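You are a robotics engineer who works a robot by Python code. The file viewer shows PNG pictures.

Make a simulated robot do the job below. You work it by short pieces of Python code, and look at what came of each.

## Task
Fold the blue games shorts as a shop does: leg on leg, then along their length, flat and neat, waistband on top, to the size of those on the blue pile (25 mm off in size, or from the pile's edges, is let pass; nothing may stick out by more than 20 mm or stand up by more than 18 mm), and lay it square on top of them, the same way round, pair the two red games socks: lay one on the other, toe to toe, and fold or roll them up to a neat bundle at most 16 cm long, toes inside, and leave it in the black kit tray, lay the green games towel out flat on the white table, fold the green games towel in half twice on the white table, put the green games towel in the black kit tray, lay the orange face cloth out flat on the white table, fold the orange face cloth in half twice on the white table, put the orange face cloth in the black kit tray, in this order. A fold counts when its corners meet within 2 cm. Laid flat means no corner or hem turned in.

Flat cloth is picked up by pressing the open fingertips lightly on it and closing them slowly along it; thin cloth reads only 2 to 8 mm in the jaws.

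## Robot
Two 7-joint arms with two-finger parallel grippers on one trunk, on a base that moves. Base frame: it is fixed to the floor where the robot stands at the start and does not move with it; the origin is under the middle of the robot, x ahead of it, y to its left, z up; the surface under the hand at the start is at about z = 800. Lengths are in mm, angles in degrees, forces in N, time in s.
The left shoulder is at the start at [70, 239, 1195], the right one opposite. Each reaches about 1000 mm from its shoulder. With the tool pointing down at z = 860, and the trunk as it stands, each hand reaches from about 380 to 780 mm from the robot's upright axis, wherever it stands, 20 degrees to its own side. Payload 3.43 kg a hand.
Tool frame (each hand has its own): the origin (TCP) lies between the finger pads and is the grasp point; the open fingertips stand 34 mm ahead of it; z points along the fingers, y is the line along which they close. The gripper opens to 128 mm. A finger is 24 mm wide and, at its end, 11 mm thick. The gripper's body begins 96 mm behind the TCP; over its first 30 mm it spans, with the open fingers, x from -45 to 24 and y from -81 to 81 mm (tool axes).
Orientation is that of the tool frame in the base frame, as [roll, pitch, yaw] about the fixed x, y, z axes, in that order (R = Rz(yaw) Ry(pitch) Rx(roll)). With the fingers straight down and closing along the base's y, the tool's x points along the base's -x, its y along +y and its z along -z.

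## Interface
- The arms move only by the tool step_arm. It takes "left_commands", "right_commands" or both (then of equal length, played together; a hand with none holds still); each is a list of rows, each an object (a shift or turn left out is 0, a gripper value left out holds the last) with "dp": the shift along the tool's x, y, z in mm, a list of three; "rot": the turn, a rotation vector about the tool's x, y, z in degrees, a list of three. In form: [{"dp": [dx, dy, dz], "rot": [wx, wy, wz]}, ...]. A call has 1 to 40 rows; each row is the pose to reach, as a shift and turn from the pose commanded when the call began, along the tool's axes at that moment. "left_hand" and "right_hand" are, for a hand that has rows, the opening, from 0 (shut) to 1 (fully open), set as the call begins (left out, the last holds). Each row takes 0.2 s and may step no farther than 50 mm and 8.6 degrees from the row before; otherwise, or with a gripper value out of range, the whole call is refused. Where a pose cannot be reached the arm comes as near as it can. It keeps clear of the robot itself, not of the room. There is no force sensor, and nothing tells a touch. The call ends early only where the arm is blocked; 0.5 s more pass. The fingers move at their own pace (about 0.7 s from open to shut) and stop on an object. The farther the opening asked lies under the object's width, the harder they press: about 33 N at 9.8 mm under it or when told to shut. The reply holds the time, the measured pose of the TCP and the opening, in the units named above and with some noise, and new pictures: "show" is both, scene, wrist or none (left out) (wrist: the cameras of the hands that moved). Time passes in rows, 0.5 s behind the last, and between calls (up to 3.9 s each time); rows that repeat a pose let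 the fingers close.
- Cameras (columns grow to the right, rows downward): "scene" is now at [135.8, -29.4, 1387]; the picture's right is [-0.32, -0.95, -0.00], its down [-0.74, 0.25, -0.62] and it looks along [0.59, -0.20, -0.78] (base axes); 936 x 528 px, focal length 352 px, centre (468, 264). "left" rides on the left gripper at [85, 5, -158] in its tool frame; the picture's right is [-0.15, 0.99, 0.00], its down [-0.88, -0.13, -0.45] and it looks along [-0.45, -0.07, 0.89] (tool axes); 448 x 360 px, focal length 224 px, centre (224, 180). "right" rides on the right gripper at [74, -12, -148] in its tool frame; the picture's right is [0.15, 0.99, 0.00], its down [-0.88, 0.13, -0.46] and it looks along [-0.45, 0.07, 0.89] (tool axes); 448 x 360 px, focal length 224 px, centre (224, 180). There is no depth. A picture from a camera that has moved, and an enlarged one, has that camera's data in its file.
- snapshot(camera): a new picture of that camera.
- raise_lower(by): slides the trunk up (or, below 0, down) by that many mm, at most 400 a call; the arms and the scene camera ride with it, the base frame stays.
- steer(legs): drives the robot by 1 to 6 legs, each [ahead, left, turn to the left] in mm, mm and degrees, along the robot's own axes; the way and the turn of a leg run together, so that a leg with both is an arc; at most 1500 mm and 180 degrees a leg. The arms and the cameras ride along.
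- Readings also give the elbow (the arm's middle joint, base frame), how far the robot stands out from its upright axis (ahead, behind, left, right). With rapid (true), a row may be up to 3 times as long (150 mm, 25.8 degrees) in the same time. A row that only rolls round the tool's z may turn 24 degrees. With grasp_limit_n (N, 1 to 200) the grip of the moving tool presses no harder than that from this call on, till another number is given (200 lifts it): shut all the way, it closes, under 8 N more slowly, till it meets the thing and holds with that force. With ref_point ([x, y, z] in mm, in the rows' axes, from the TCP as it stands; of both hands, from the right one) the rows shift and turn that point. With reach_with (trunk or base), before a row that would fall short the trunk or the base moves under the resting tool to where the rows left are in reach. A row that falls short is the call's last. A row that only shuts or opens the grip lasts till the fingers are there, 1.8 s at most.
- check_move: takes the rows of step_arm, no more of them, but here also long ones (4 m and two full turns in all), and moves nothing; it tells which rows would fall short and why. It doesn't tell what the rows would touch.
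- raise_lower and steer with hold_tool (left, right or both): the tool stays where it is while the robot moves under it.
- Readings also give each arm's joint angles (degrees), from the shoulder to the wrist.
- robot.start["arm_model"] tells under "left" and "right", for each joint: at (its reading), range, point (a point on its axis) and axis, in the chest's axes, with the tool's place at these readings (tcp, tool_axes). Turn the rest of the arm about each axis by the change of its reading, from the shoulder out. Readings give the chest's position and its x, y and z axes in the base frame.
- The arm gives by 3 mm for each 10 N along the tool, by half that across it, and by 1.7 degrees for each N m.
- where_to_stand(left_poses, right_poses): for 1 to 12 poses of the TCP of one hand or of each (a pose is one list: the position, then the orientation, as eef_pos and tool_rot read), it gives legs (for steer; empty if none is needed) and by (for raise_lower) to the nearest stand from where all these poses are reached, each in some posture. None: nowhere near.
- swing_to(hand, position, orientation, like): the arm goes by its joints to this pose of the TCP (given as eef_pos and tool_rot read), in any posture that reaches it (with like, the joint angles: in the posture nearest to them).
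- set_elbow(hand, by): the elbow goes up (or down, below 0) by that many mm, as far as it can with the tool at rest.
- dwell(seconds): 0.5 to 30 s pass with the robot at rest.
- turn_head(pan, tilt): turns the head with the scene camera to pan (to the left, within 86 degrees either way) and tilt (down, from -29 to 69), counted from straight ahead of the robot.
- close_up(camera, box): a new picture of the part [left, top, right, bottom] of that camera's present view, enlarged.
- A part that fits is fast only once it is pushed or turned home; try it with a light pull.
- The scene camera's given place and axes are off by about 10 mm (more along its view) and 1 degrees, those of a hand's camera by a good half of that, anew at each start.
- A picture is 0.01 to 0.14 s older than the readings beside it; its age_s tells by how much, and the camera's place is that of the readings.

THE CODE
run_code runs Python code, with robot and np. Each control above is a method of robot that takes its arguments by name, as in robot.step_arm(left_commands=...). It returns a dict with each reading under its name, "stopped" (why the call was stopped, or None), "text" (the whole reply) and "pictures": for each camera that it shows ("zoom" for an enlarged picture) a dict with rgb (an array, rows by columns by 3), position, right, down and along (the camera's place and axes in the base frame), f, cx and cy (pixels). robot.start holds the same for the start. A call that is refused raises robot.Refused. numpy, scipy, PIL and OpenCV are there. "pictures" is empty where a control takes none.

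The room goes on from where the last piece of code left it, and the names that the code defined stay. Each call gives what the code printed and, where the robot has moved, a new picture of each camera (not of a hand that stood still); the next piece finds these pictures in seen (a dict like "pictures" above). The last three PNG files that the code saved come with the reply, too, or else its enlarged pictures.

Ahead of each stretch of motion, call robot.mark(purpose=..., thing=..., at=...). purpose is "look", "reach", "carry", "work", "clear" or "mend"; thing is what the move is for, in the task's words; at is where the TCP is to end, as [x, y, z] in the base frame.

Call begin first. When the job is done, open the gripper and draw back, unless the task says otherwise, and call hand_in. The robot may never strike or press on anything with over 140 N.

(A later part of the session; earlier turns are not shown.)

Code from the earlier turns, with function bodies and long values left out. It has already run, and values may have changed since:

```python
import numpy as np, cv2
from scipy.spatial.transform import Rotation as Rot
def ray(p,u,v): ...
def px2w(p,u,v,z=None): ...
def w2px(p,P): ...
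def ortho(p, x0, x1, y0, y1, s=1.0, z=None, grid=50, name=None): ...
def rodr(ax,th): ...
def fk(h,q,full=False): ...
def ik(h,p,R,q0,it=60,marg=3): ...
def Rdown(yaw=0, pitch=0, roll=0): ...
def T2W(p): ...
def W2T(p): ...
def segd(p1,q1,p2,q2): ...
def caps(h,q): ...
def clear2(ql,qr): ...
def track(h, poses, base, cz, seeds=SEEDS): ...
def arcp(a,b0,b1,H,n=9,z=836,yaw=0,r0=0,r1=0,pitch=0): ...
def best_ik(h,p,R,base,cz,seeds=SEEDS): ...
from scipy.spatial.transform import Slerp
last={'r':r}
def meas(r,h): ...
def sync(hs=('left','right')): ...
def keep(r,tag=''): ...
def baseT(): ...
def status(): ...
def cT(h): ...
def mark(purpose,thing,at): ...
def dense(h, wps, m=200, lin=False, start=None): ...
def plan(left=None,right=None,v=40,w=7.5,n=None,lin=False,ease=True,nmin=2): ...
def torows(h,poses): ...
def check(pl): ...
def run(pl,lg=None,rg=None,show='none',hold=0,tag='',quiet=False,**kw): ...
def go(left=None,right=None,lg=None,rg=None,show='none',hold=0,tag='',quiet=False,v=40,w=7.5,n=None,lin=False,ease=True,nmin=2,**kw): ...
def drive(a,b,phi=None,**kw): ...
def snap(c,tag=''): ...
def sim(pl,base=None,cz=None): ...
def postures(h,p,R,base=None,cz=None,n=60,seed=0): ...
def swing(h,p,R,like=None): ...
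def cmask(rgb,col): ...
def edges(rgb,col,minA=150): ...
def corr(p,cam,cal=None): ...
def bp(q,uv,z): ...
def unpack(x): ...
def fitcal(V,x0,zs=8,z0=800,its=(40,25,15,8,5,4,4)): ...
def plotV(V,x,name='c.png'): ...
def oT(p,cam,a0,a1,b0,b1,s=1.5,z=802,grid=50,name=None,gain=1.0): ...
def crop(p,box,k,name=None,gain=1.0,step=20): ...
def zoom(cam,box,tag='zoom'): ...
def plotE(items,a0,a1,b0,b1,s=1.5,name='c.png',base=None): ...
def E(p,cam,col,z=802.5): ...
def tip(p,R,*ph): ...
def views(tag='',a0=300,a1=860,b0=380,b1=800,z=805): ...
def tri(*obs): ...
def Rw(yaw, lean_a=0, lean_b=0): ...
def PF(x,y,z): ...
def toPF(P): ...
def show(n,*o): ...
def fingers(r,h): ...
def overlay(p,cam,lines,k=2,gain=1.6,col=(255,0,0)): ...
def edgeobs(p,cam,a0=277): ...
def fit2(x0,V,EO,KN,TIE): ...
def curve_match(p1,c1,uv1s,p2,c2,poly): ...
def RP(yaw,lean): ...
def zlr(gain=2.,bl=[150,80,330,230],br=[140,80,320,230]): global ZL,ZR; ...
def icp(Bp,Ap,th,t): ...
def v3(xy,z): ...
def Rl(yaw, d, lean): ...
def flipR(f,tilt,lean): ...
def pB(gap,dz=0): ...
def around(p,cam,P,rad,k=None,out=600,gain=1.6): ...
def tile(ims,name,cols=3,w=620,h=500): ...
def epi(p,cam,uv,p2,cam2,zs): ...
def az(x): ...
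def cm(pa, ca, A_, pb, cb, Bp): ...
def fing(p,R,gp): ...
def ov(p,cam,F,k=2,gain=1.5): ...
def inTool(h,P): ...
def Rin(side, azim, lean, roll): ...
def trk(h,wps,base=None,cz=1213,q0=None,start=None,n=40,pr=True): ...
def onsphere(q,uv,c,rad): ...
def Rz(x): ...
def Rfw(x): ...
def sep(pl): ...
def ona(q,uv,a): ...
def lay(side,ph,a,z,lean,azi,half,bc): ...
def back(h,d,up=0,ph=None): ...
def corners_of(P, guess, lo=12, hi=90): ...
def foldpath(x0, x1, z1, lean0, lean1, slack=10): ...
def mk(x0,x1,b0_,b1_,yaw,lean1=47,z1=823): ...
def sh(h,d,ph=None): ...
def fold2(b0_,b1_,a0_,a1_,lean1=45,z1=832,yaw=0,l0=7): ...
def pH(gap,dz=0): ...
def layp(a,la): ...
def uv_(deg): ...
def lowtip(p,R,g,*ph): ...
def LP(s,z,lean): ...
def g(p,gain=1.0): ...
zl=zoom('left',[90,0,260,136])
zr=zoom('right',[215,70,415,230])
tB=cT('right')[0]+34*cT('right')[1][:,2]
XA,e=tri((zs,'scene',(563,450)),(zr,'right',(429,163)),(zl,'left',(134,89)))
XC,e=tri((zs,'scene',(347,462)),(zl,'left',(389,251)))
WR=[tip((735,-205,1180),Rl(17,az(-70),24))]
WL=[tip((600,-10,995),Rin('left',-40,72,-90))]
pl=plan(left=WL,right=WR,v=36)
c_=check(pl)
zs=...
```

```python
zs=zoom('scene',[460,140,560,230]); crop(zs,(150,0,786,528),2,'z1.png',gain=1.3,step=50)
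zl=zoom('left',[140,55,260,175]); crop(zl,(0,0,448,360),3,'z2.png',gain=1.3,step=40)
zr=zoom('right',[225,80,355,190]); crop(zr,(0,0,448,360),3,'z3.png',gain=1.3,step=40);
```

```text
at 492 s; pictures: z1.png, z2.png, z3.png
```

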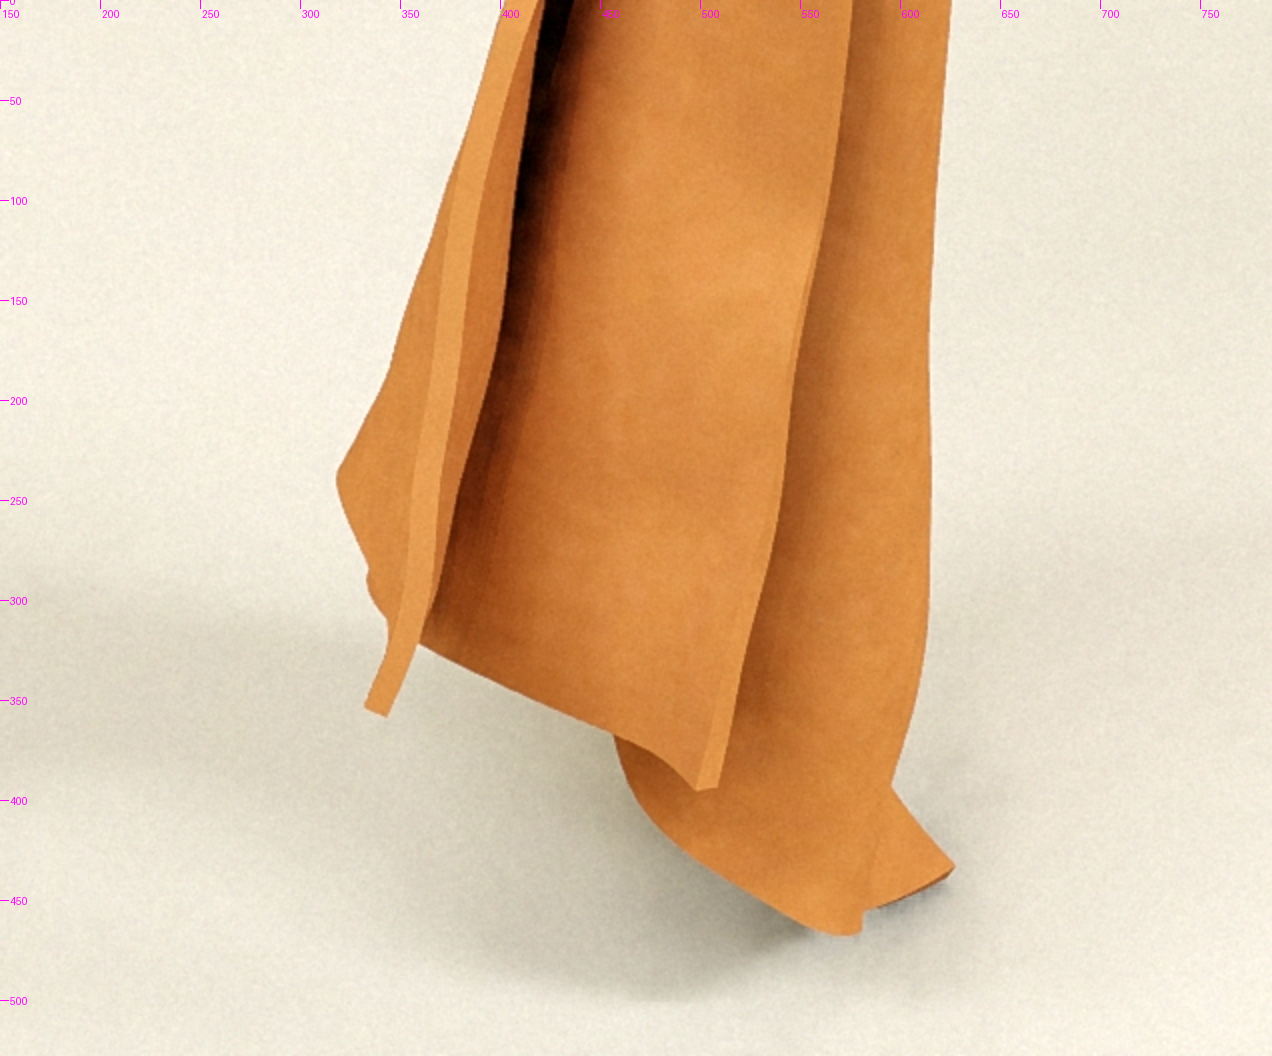

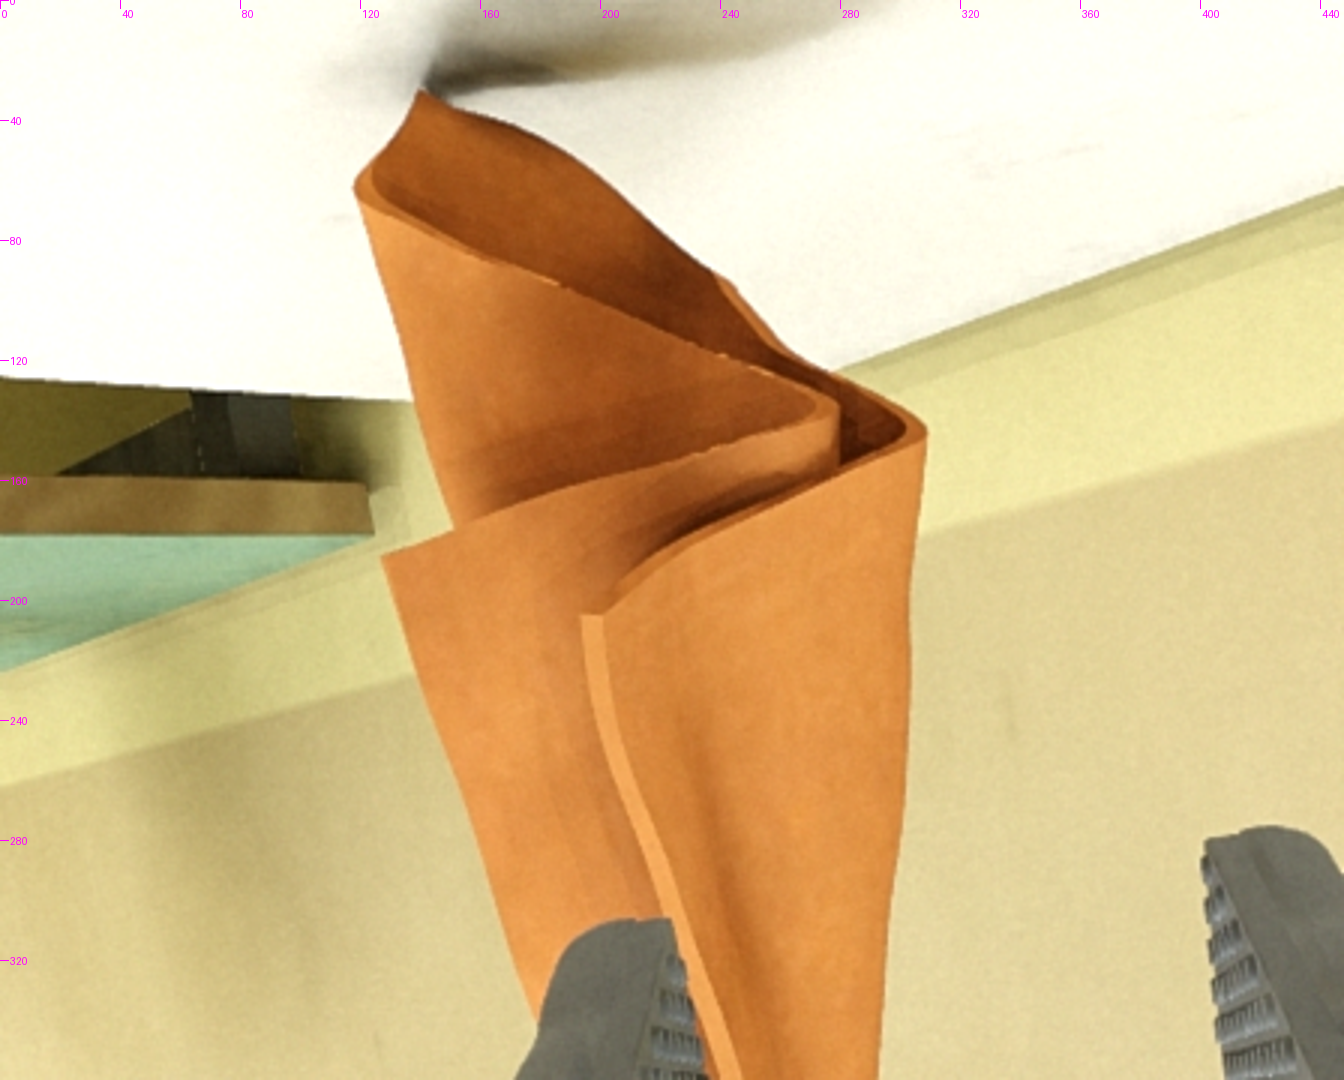

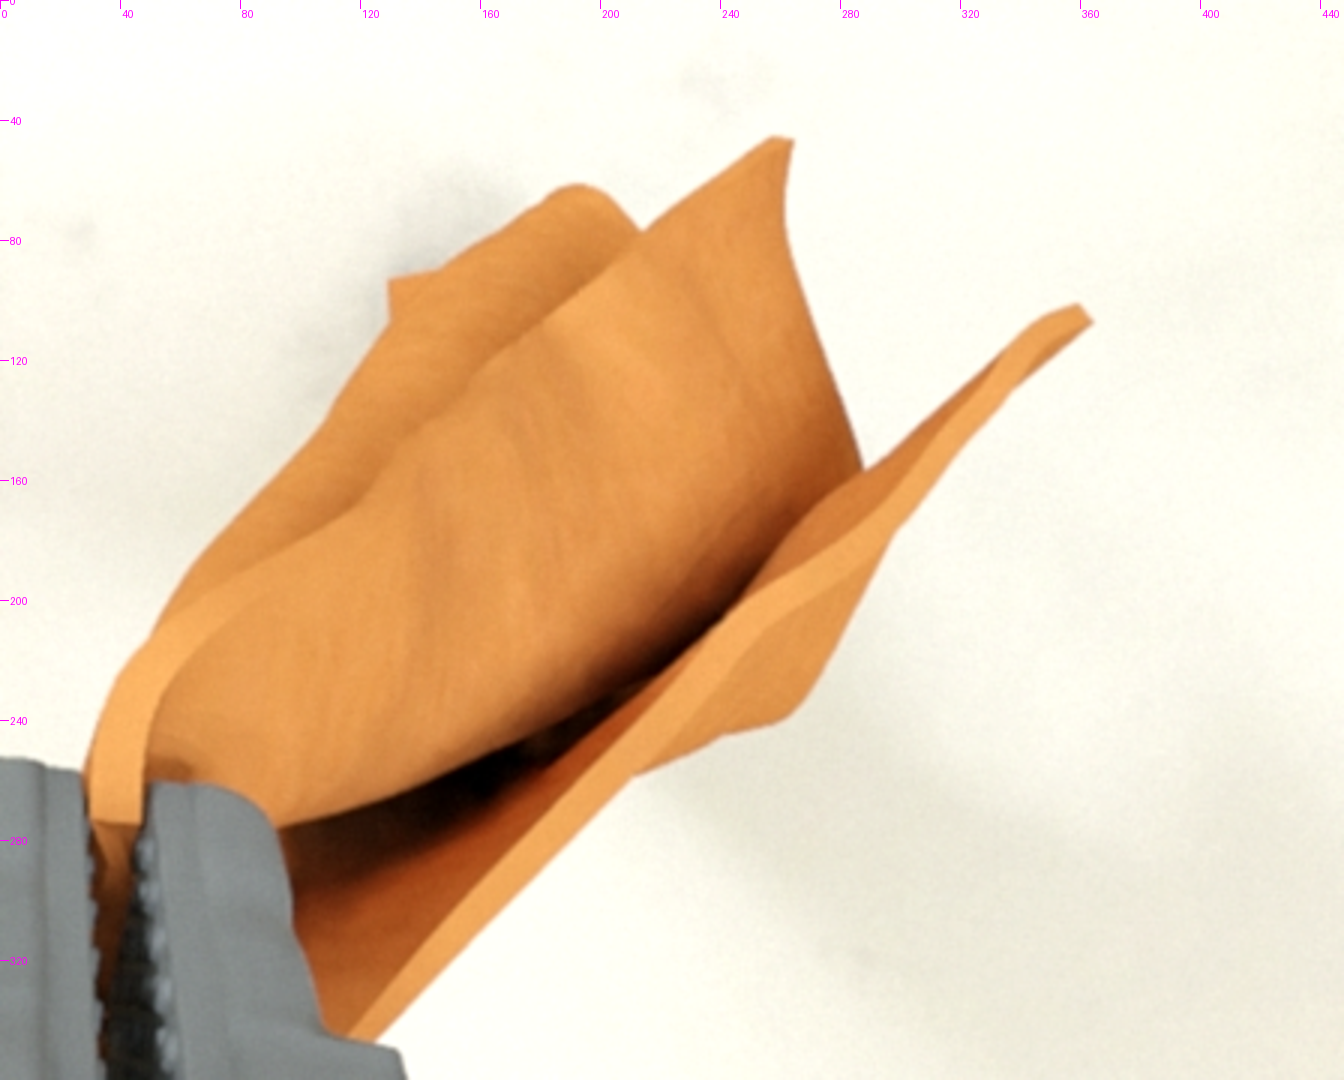

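```python
tB=cT('right')[0]+34*cT('right')[1][:,2]
XA,e=tri((zs,'scene',(337.5,355.5)),(zr,'right',(362,104)),(zl,'left',(198,205))); print('A',XA,e,np.linalg.norm(XA-tB))
XD,e=tri((zs,'scene',(503,394)),(zr,'right',(261,46)),(zl,'left',(128,185))); print('D',XD,e,np.linalg.norm(XD-tB))
XC,e=tri((zs,'scene',(627,433)),(zr,'right',(130,93)),(zl,'left',(140,31))); print('C',XC,e,np.linalg.norm(XC-tB))
print('hem BA'); cm(zl,'left',np.array([[199,230],[206,255],[218,285],[240,345]],float),zs,'scene',[[337.5,355.5],[352,320],[360,290],[364,240],[372,190],[377,130],[390,65],[410,0]])
print('hem AC'); cm(zl,'left',np.array([[215,191],[235,178],[270,163],[307,145]],float),zr,'right',[[362,104],[340,125],[315,155],[295,185],[278,220],[262,239]])
print('hem DC'); cm(zl,'left',np.array([[160,173],[200,160],[240,149],[277,136]],float),zs,'scene',[[503,394],[478,376],[440,358],[400,340],[360,321],[345,305]])
```

```text
A [ 680.1 -148.2  938.5] 0.671322716067804 254.10419763613754
D [ 681.9 -206.7  917.2] 0.8640809730813537 268.10179981324774
C [ 765.9 -279.1  798.7] 2.4946927170907247 389.6369586378019
hem BA
[199. 230.] [([679.0, -150.0, 950.0], 0.0)]
[206. 255.] [([684.0, -154.0, 963.0], 0.0)]
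[218. 285.] [([690.0, -154.0, 979.0], 0.0)]
[240. 345.] [([701.0, -157.0, 1014.0], 0.0)]
hem AC
[215. 191.] [([695.0, -151.0, 931.0], 0.0)]
[235. 178.] [([711.0, -151.0, 924.0], 0.0)]
[270. 163.] [([739.0, -150.0, 916.0], 0.0)]
[307. 145.] [([769.0, -146.0, 905.0], 0.0)]
hem DC
[160. 173.] [([697.0, -197.0, 912.0], 0.0)]
[200. 160.] [([713.0, -179.0, 908.0], 0.0)]
[240. 149.] [([727.0, -161.0, 906.0], 0.0)]
[277. 136.] [([748.0, -154.0, 898.0], 3.2)]
at 492 s; pictures: none, as the robot has not moved
```

```python
RA=Rin('left',-12,84,-90); tA=np.array([712,-151.5,944.])
WL=[tip((625,-105,965),Rin('left',-20,81,-90)),tip(tA-45*RA[:,2],RA),tip(tA,RA)]
pl=plan(left=WL,v=26); print(len(pl['left'])); c_=check(pl); sim(pl)
if 'every row' in c_['text']:
    mark('reach','orange face cloth',WL[-1][0]); run(pl,lg=30)
    zs=zoom('scene',[430,140,560,230]); crop(zs,(0,0,936,528),2,'z1.png',gain=1.3,step=50)
    zl=zoom('left',[160,95,310,215]); crop(zl,(0,0,448,360),3,'z2.png',gain=1.3,step=40)
```

```text
12
every row is in reach
left ik err 0.4 q end [ 25.  13. -62. 108. -43. -60.  67.]
clear [205.5 132.6]
left T [ 678.7 -147.   948.8] err [-0.2 -2.5  1.2] rot err 0.2 gap 32.4 q [ 25.  14. -63. 109. -43. -62.  67.] elbow [315.5 205.8 904. ]
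right T [ 730.  -192.8 1211.6] err [-0.3 -0.8  0.5] rot err 0.1 gap 4.3 q [ 114.    9. -105.   77.   97. -102.   45.] elbow [ 509.7 -387.7 1444. ]
t 495.5 base [  48.4 -103.7   -0.7] chest z 1280.1 stopped None
at 496 s; pictures: scene, left, z1.png, z2.png
```

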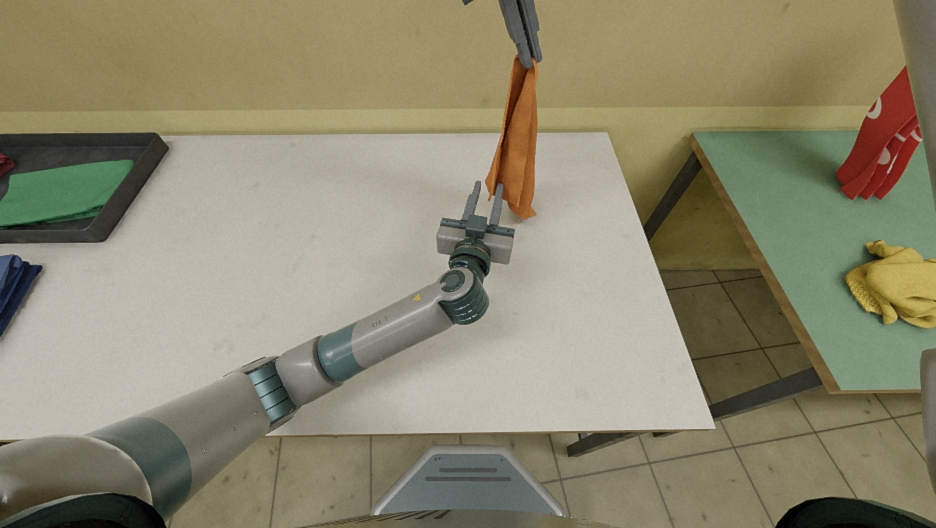

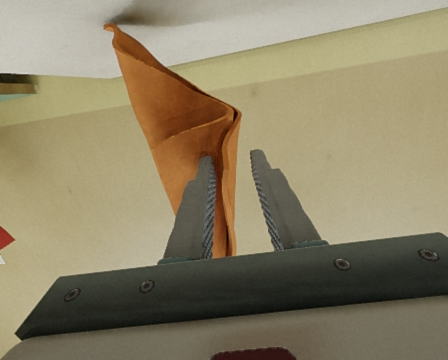

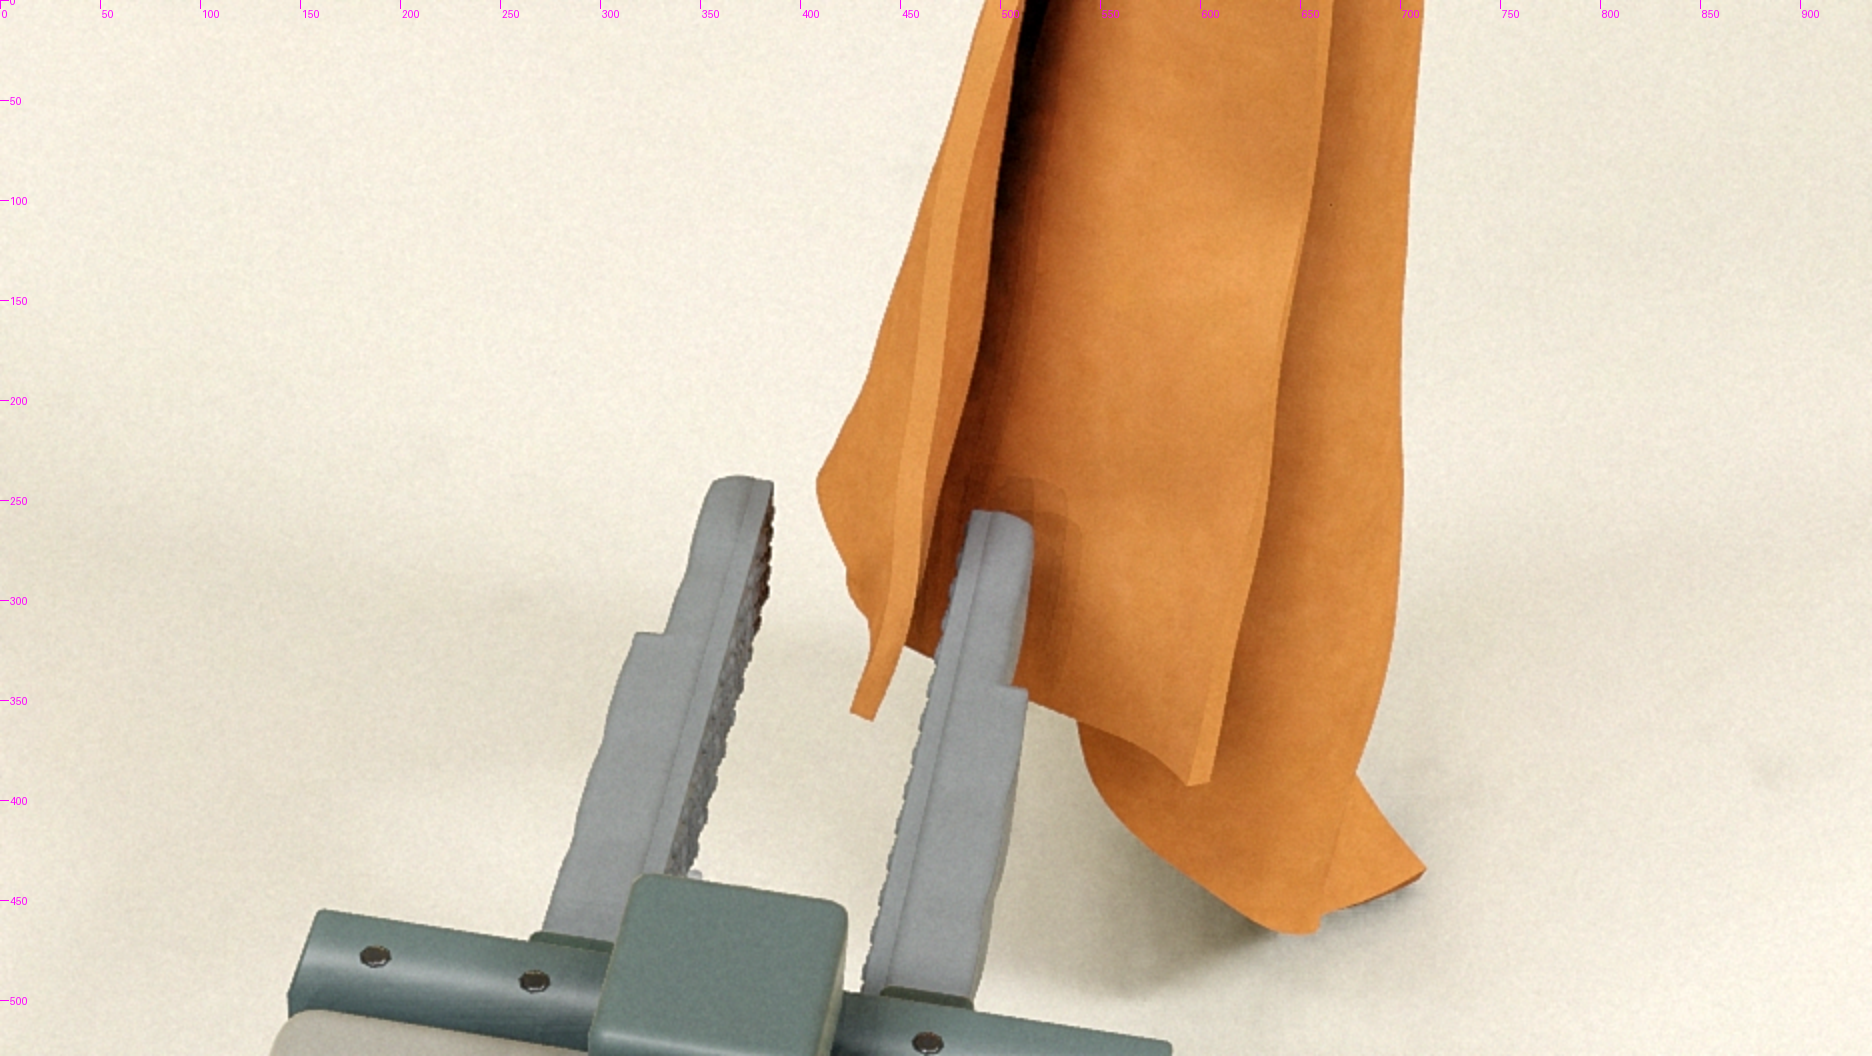

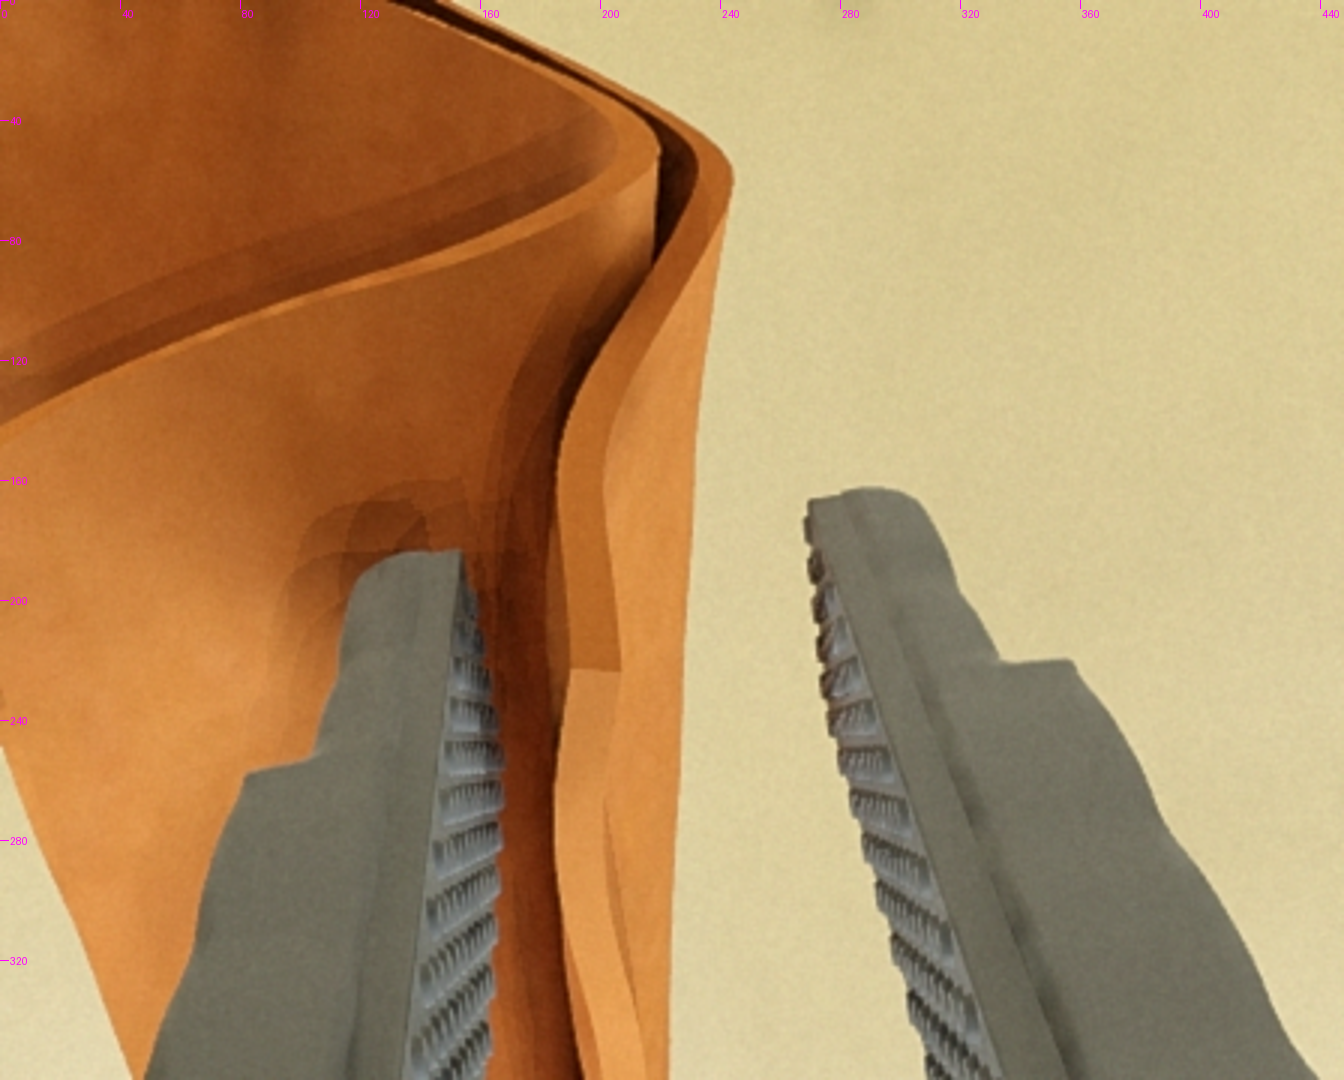

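```python
mark('work','orange face cloth',cT('left')[0])
go(left=[cT('left')],n=2,lg=0,grasp_limit_n=14)
bc=-75.
def RLf(lean): return Rl(-105,az(-15),lean)
def RRf(lean): return Rl(118,az(28),lean)
tl=cT('left')[0]+34*cT('left')[1][:,2]; tr=cT('right')[0]+34*cT('right')[1][:,2]; print(tl,tr,np.linalg.norm(tl-tr))
def Rm(R0,R1,f): return Slerp([0,1],Rot.from_matrix([R0,R1]))(f).as_matrix()
R0l,R0r=cT('left')[1],cT('right')[1]
WL=[tip((728,-75,985),Rm(R0l,RLf(48),0.3),0.3),tip((770,10,1065),Rm(R0l,RLf(48),0.68),0.65),tip((815,bc+124,1128),RLf(48),1.0)]
WR=[tip((752,-205,1178),Rm(R0r,RRf(48),0.3),0.3),tip((783,-203,1158),Rm(R0r,RRf(48),0.68),0.65),tip((808,bc-124,1128),RRf(48),1.0)]
pl=plan(left=WL,right=WR,v=30,w=7); print(len(pl['left']),sep(pl)); c_=check(pl); sim(pl)
e_,qs=track('left',pl['left'],baseT(),1280,[last['r']['left_joint angles']]); print(np.round(np.array(qs)[::2]))
```

```text
left T [ 678.8 -146.7  948.8] err [-0.1 -2.3  1.2] rot err 0.2 gap 3.5 q [ 25.  14. -62. 109. -43. -62.  67.] elbow [315.5 205.8 904. ]
right T [ 730.  -192.7 1211.5] err [-0.2 -0.7  0.4] rot err 0.1 gap 4.3 q [ 114.    9. -105.   77.   97. -102.   45.] elbow [ 509.7 -387.7 1444. ]
t 497.7 base [  48.4 -103.7   -0.7] chest z 1280.1 stopped None
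[ 712.  -151.5  944. ] [ 735. -205. 1180.] 243.07869096241197
18 [243, 241, 239, 237, 235, 234, 232, 231, 230, 231, 232, 234, 236, 239, 242, 246, 248, 248]
every row is in reach
left ik err 0.3 q end [ 90.  42. -86. 108.  52. -66. -31.]
right ik err 0.4 q end [ 108.   36. -111.  105.   61.  -42.  -31.]
clear [157.3 175.4]
[[ 26.  15. -63. 109. -42. -61.  66.]
 [ 31.  21. -64. 114. -31. -62.  56.]
 [ 38.  28. -67. 119. -19. -63.  45.]
 [ 47.  35. -69. 122.  -6. -64.  34.]
 [ 57.  41. -73. 122.   9. -63.  22.]
 [ 68.  44. -76. 121.  23. -62.   9.]
 [ 77.  45. -80. 118.  35. -62.  -5.]
 [ 84.  44. -83. 113.  44. -64. -18.]
 [ 89.  43. -85. 109.  51. -66. -29.]]
at 498 s; pictures: scene, left
```

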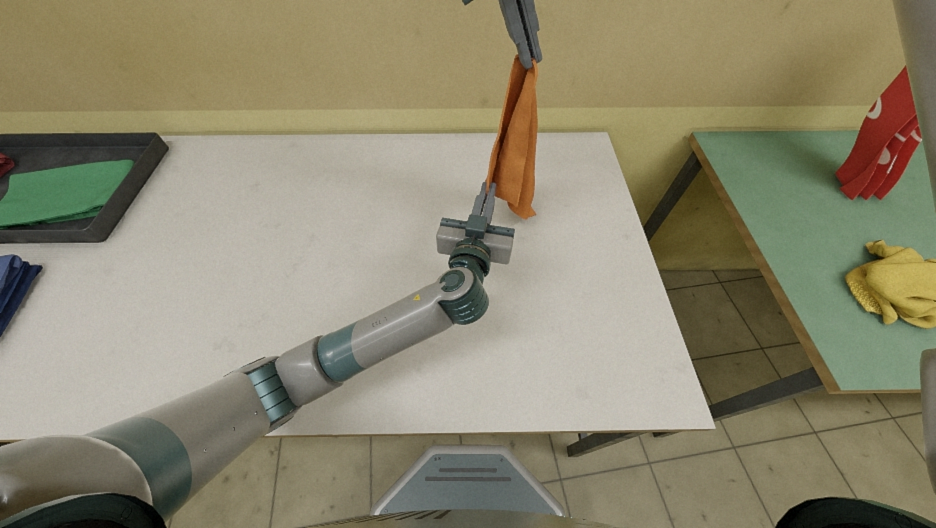

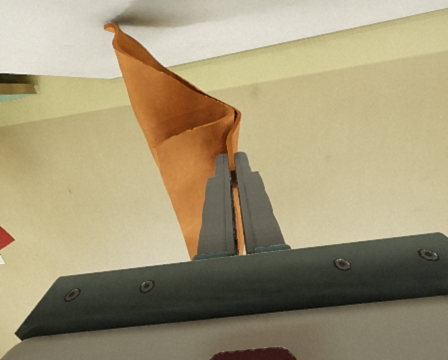

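```python
WL[-1]=tip((818,bc+124,1120),RLf(48),1.0); WR[-1]=tip((808,bc-124,1130),RRf(48),1.0)
pl=plan(left=WL,right=WR,v=30,w=7); c_=check(pl)
if 'every row' in c_['text']:
    mark('work','orange face cloth',WL[-1][0]); run(pl)
    zs=zoom('scene',[330,20,630,220]); crop(zs,(0,0,936,528),2,'z1.png',gain=1.3,step=50)
```

```text
every row is in reach
left T [ 792.9   54.5 1144. ] err [-0.6 -1.   1.2] rot err 0.3 gap 3.5 q [ 88.  43. -84. 110.  50. -68. -30.] elbow [ 461.1  396.9 1273. ]
right T [ 785.9 -210.6 1153.3] err [0.2 0.2 0.5] rot err 0.2 gap 4.3 q [ 109.   37. -111.  107.   60.  -43.  -30.] elbow [ 458.9 -580.2 1385. ]
t 502.8 base [  48.4 -103.7   -0.7] chest z 1279.1 stopped None
at 503 s; pictures: scene, right, left, z1.png
```

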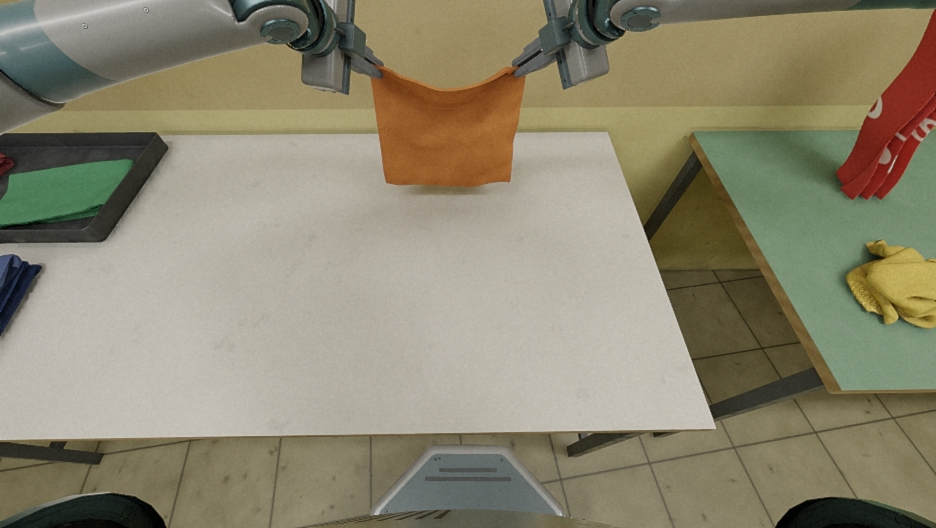

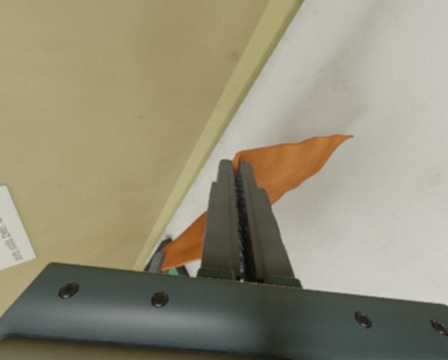

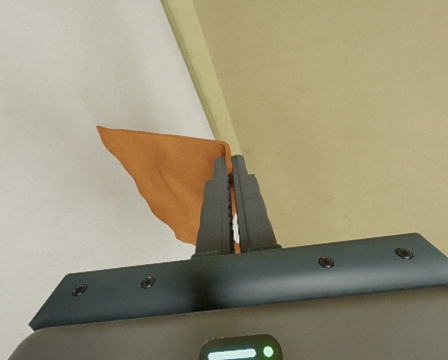

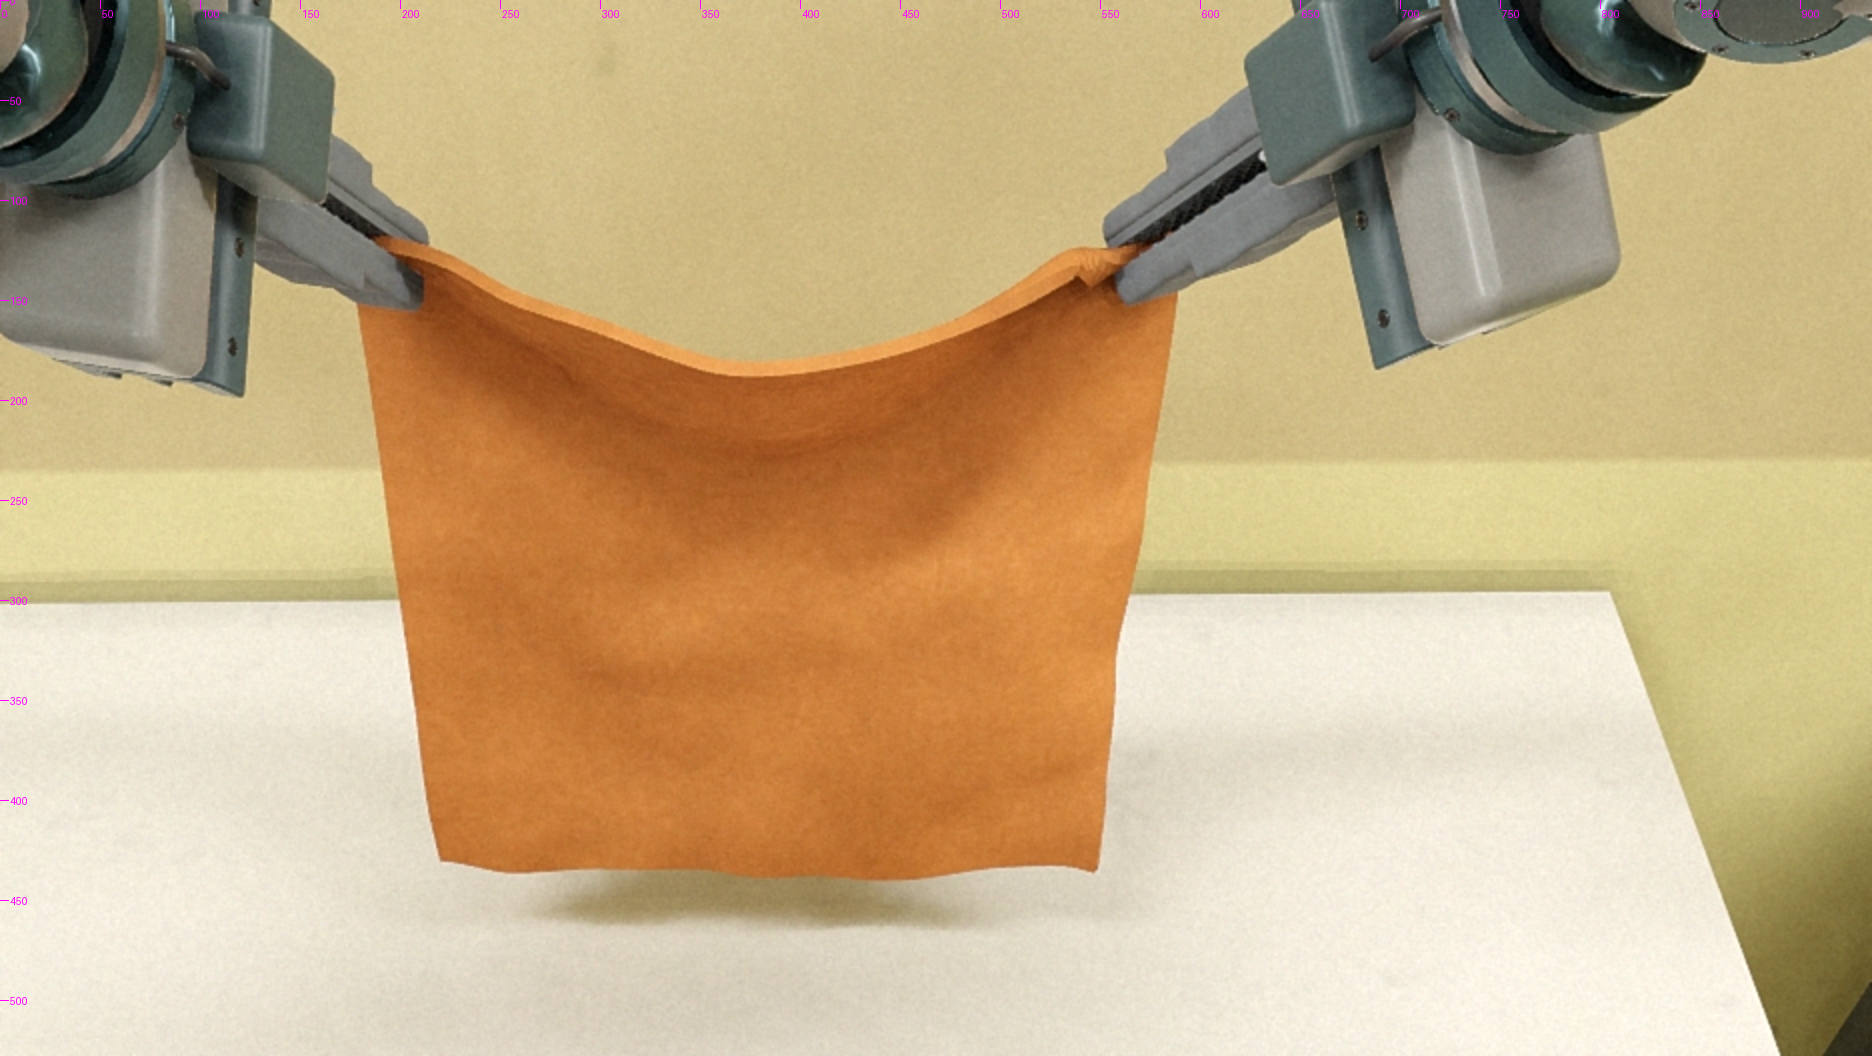

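```python
zs=zoom('scene',[330,20,630,220]); pL=snap('left'); pR=snap('right')
def ext(p,side):
    m=edges(p['rgb'],'orange'); m=np.array(m); return m[np.argmin(m[:,0])] if side<0 else m[np.argmax(m[:,0])]
uL,uR=ext(pL,-1),ext(pR,1); print(uL,uR)
crop(zs,(0,0,936,528),2,'z1.png',gain=1.3,step=50)
XL,e1=tri((zs,'scene',(220,430)),(pL,'left',uL)); XR,e2=tri((zs,'scene',(549,436)),(pR,'right',uR)); print(XL,e1,XR,e2,np.linalg.norm(XL-XR))
```

```text
[ 99.4 126.2] [350.6 142.1]
[814.8  82.3 859.9] 1.1576799312731079 [ 801.9 -205.5  867.3] 6.0252911317027245 288.1105803479777
at 505 s; pictures: z1.png
```

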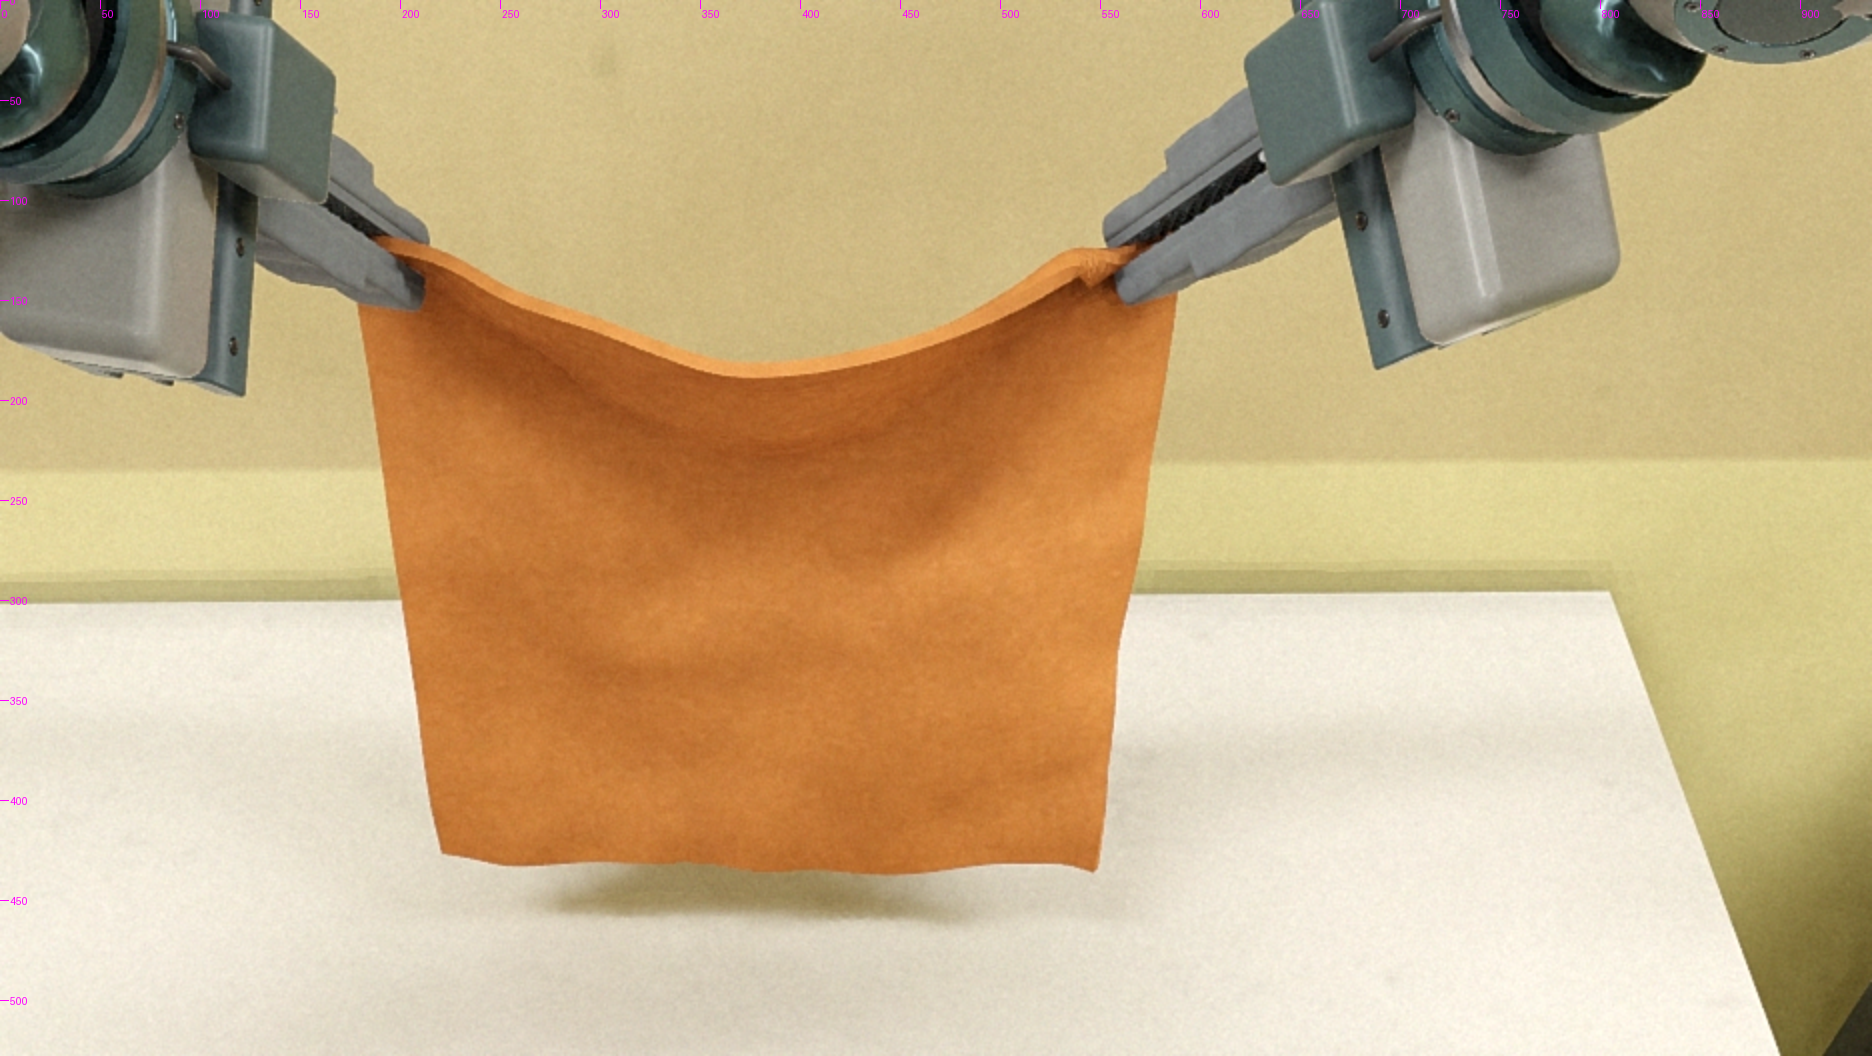

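```python
prof=[(828,1088,127,48),(812,1062,130,48),(770,1050,131,48),(725,1036,131,48),(680,1011,131,49),(620,961,131,50),(578,912,131,51),(543,862,131,52),(515,828,131,52),(505,819,131,52)]
def LW(a,z,hf,ln):
    f=(z-819)/(1088-819)
    return tip((a,bc+4+hf,z),RLf(ln)), tip((a-14+4*f,bc+4-hf,z+10*f),RRf(ln))
S=np.r_[0,np.cumsum(np.linalg.norm(np.diff(np.array([(818,1120)]+[p[:2] for p in prof]),axis=0),axis=1))]; S=S[1:]/S[-1]
WL=[LW(*p)[0]+(s,) for p,s in zip(prof,S)]; WR=[LW(*p)[1]+(s,) for p,s in zip(prof,S)]
pl=plan(left=WL,right=WR,v=26); print(len(pl['left']),sep(pl)); c_=check(pl); sim(pl)
if 'every row' in c_['text']:
    mark('work','orange face cloth',WL[-1][0]); run(pl)
    zs=zoom('scene',[270,160,650,380]); crop(zs,(0,0,936,528),2,'z1.png',gain=1.3,step=50); zlr(1.3)
```

```text
21 [250, 253, 258, 261, 262, 262, 262, 262, 262, 262, 262, 262, 262, 262, 262, 262, 262, 262, 262, 262, 262]
every row is in reach
left ik err 2.6 q end [  42.   51. -103.  138.  -20.  -78.    0.]
right ik err 0.5 q end [  57.   43. -120.  137.  -20.  -74.    4.]
clear [202.1 122.1]
left T [479.2  65.6 841.6] err [ 0.1 -1.4  1.7] rot err 0.3 gap 3.5 q [  42.   51. -104.  139.  -21.  -79.    0.] elbow [ 319.   442.8 1057. ]
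right T [ 467.2 -214.1  840.2] err [-0.1  0.5  0.3] rot err 0.4 gap 4.3 q [  57.   42. -121.  137.  -20.  -76.    4.] elbow [ 386.8 -612.4 1083. ]
t 509.4 base [  48.4 -103.7   -0.7] chest z 1280.4 stopped None
at 509 s; pictures: scene, right, left, z1.png, z.png
```

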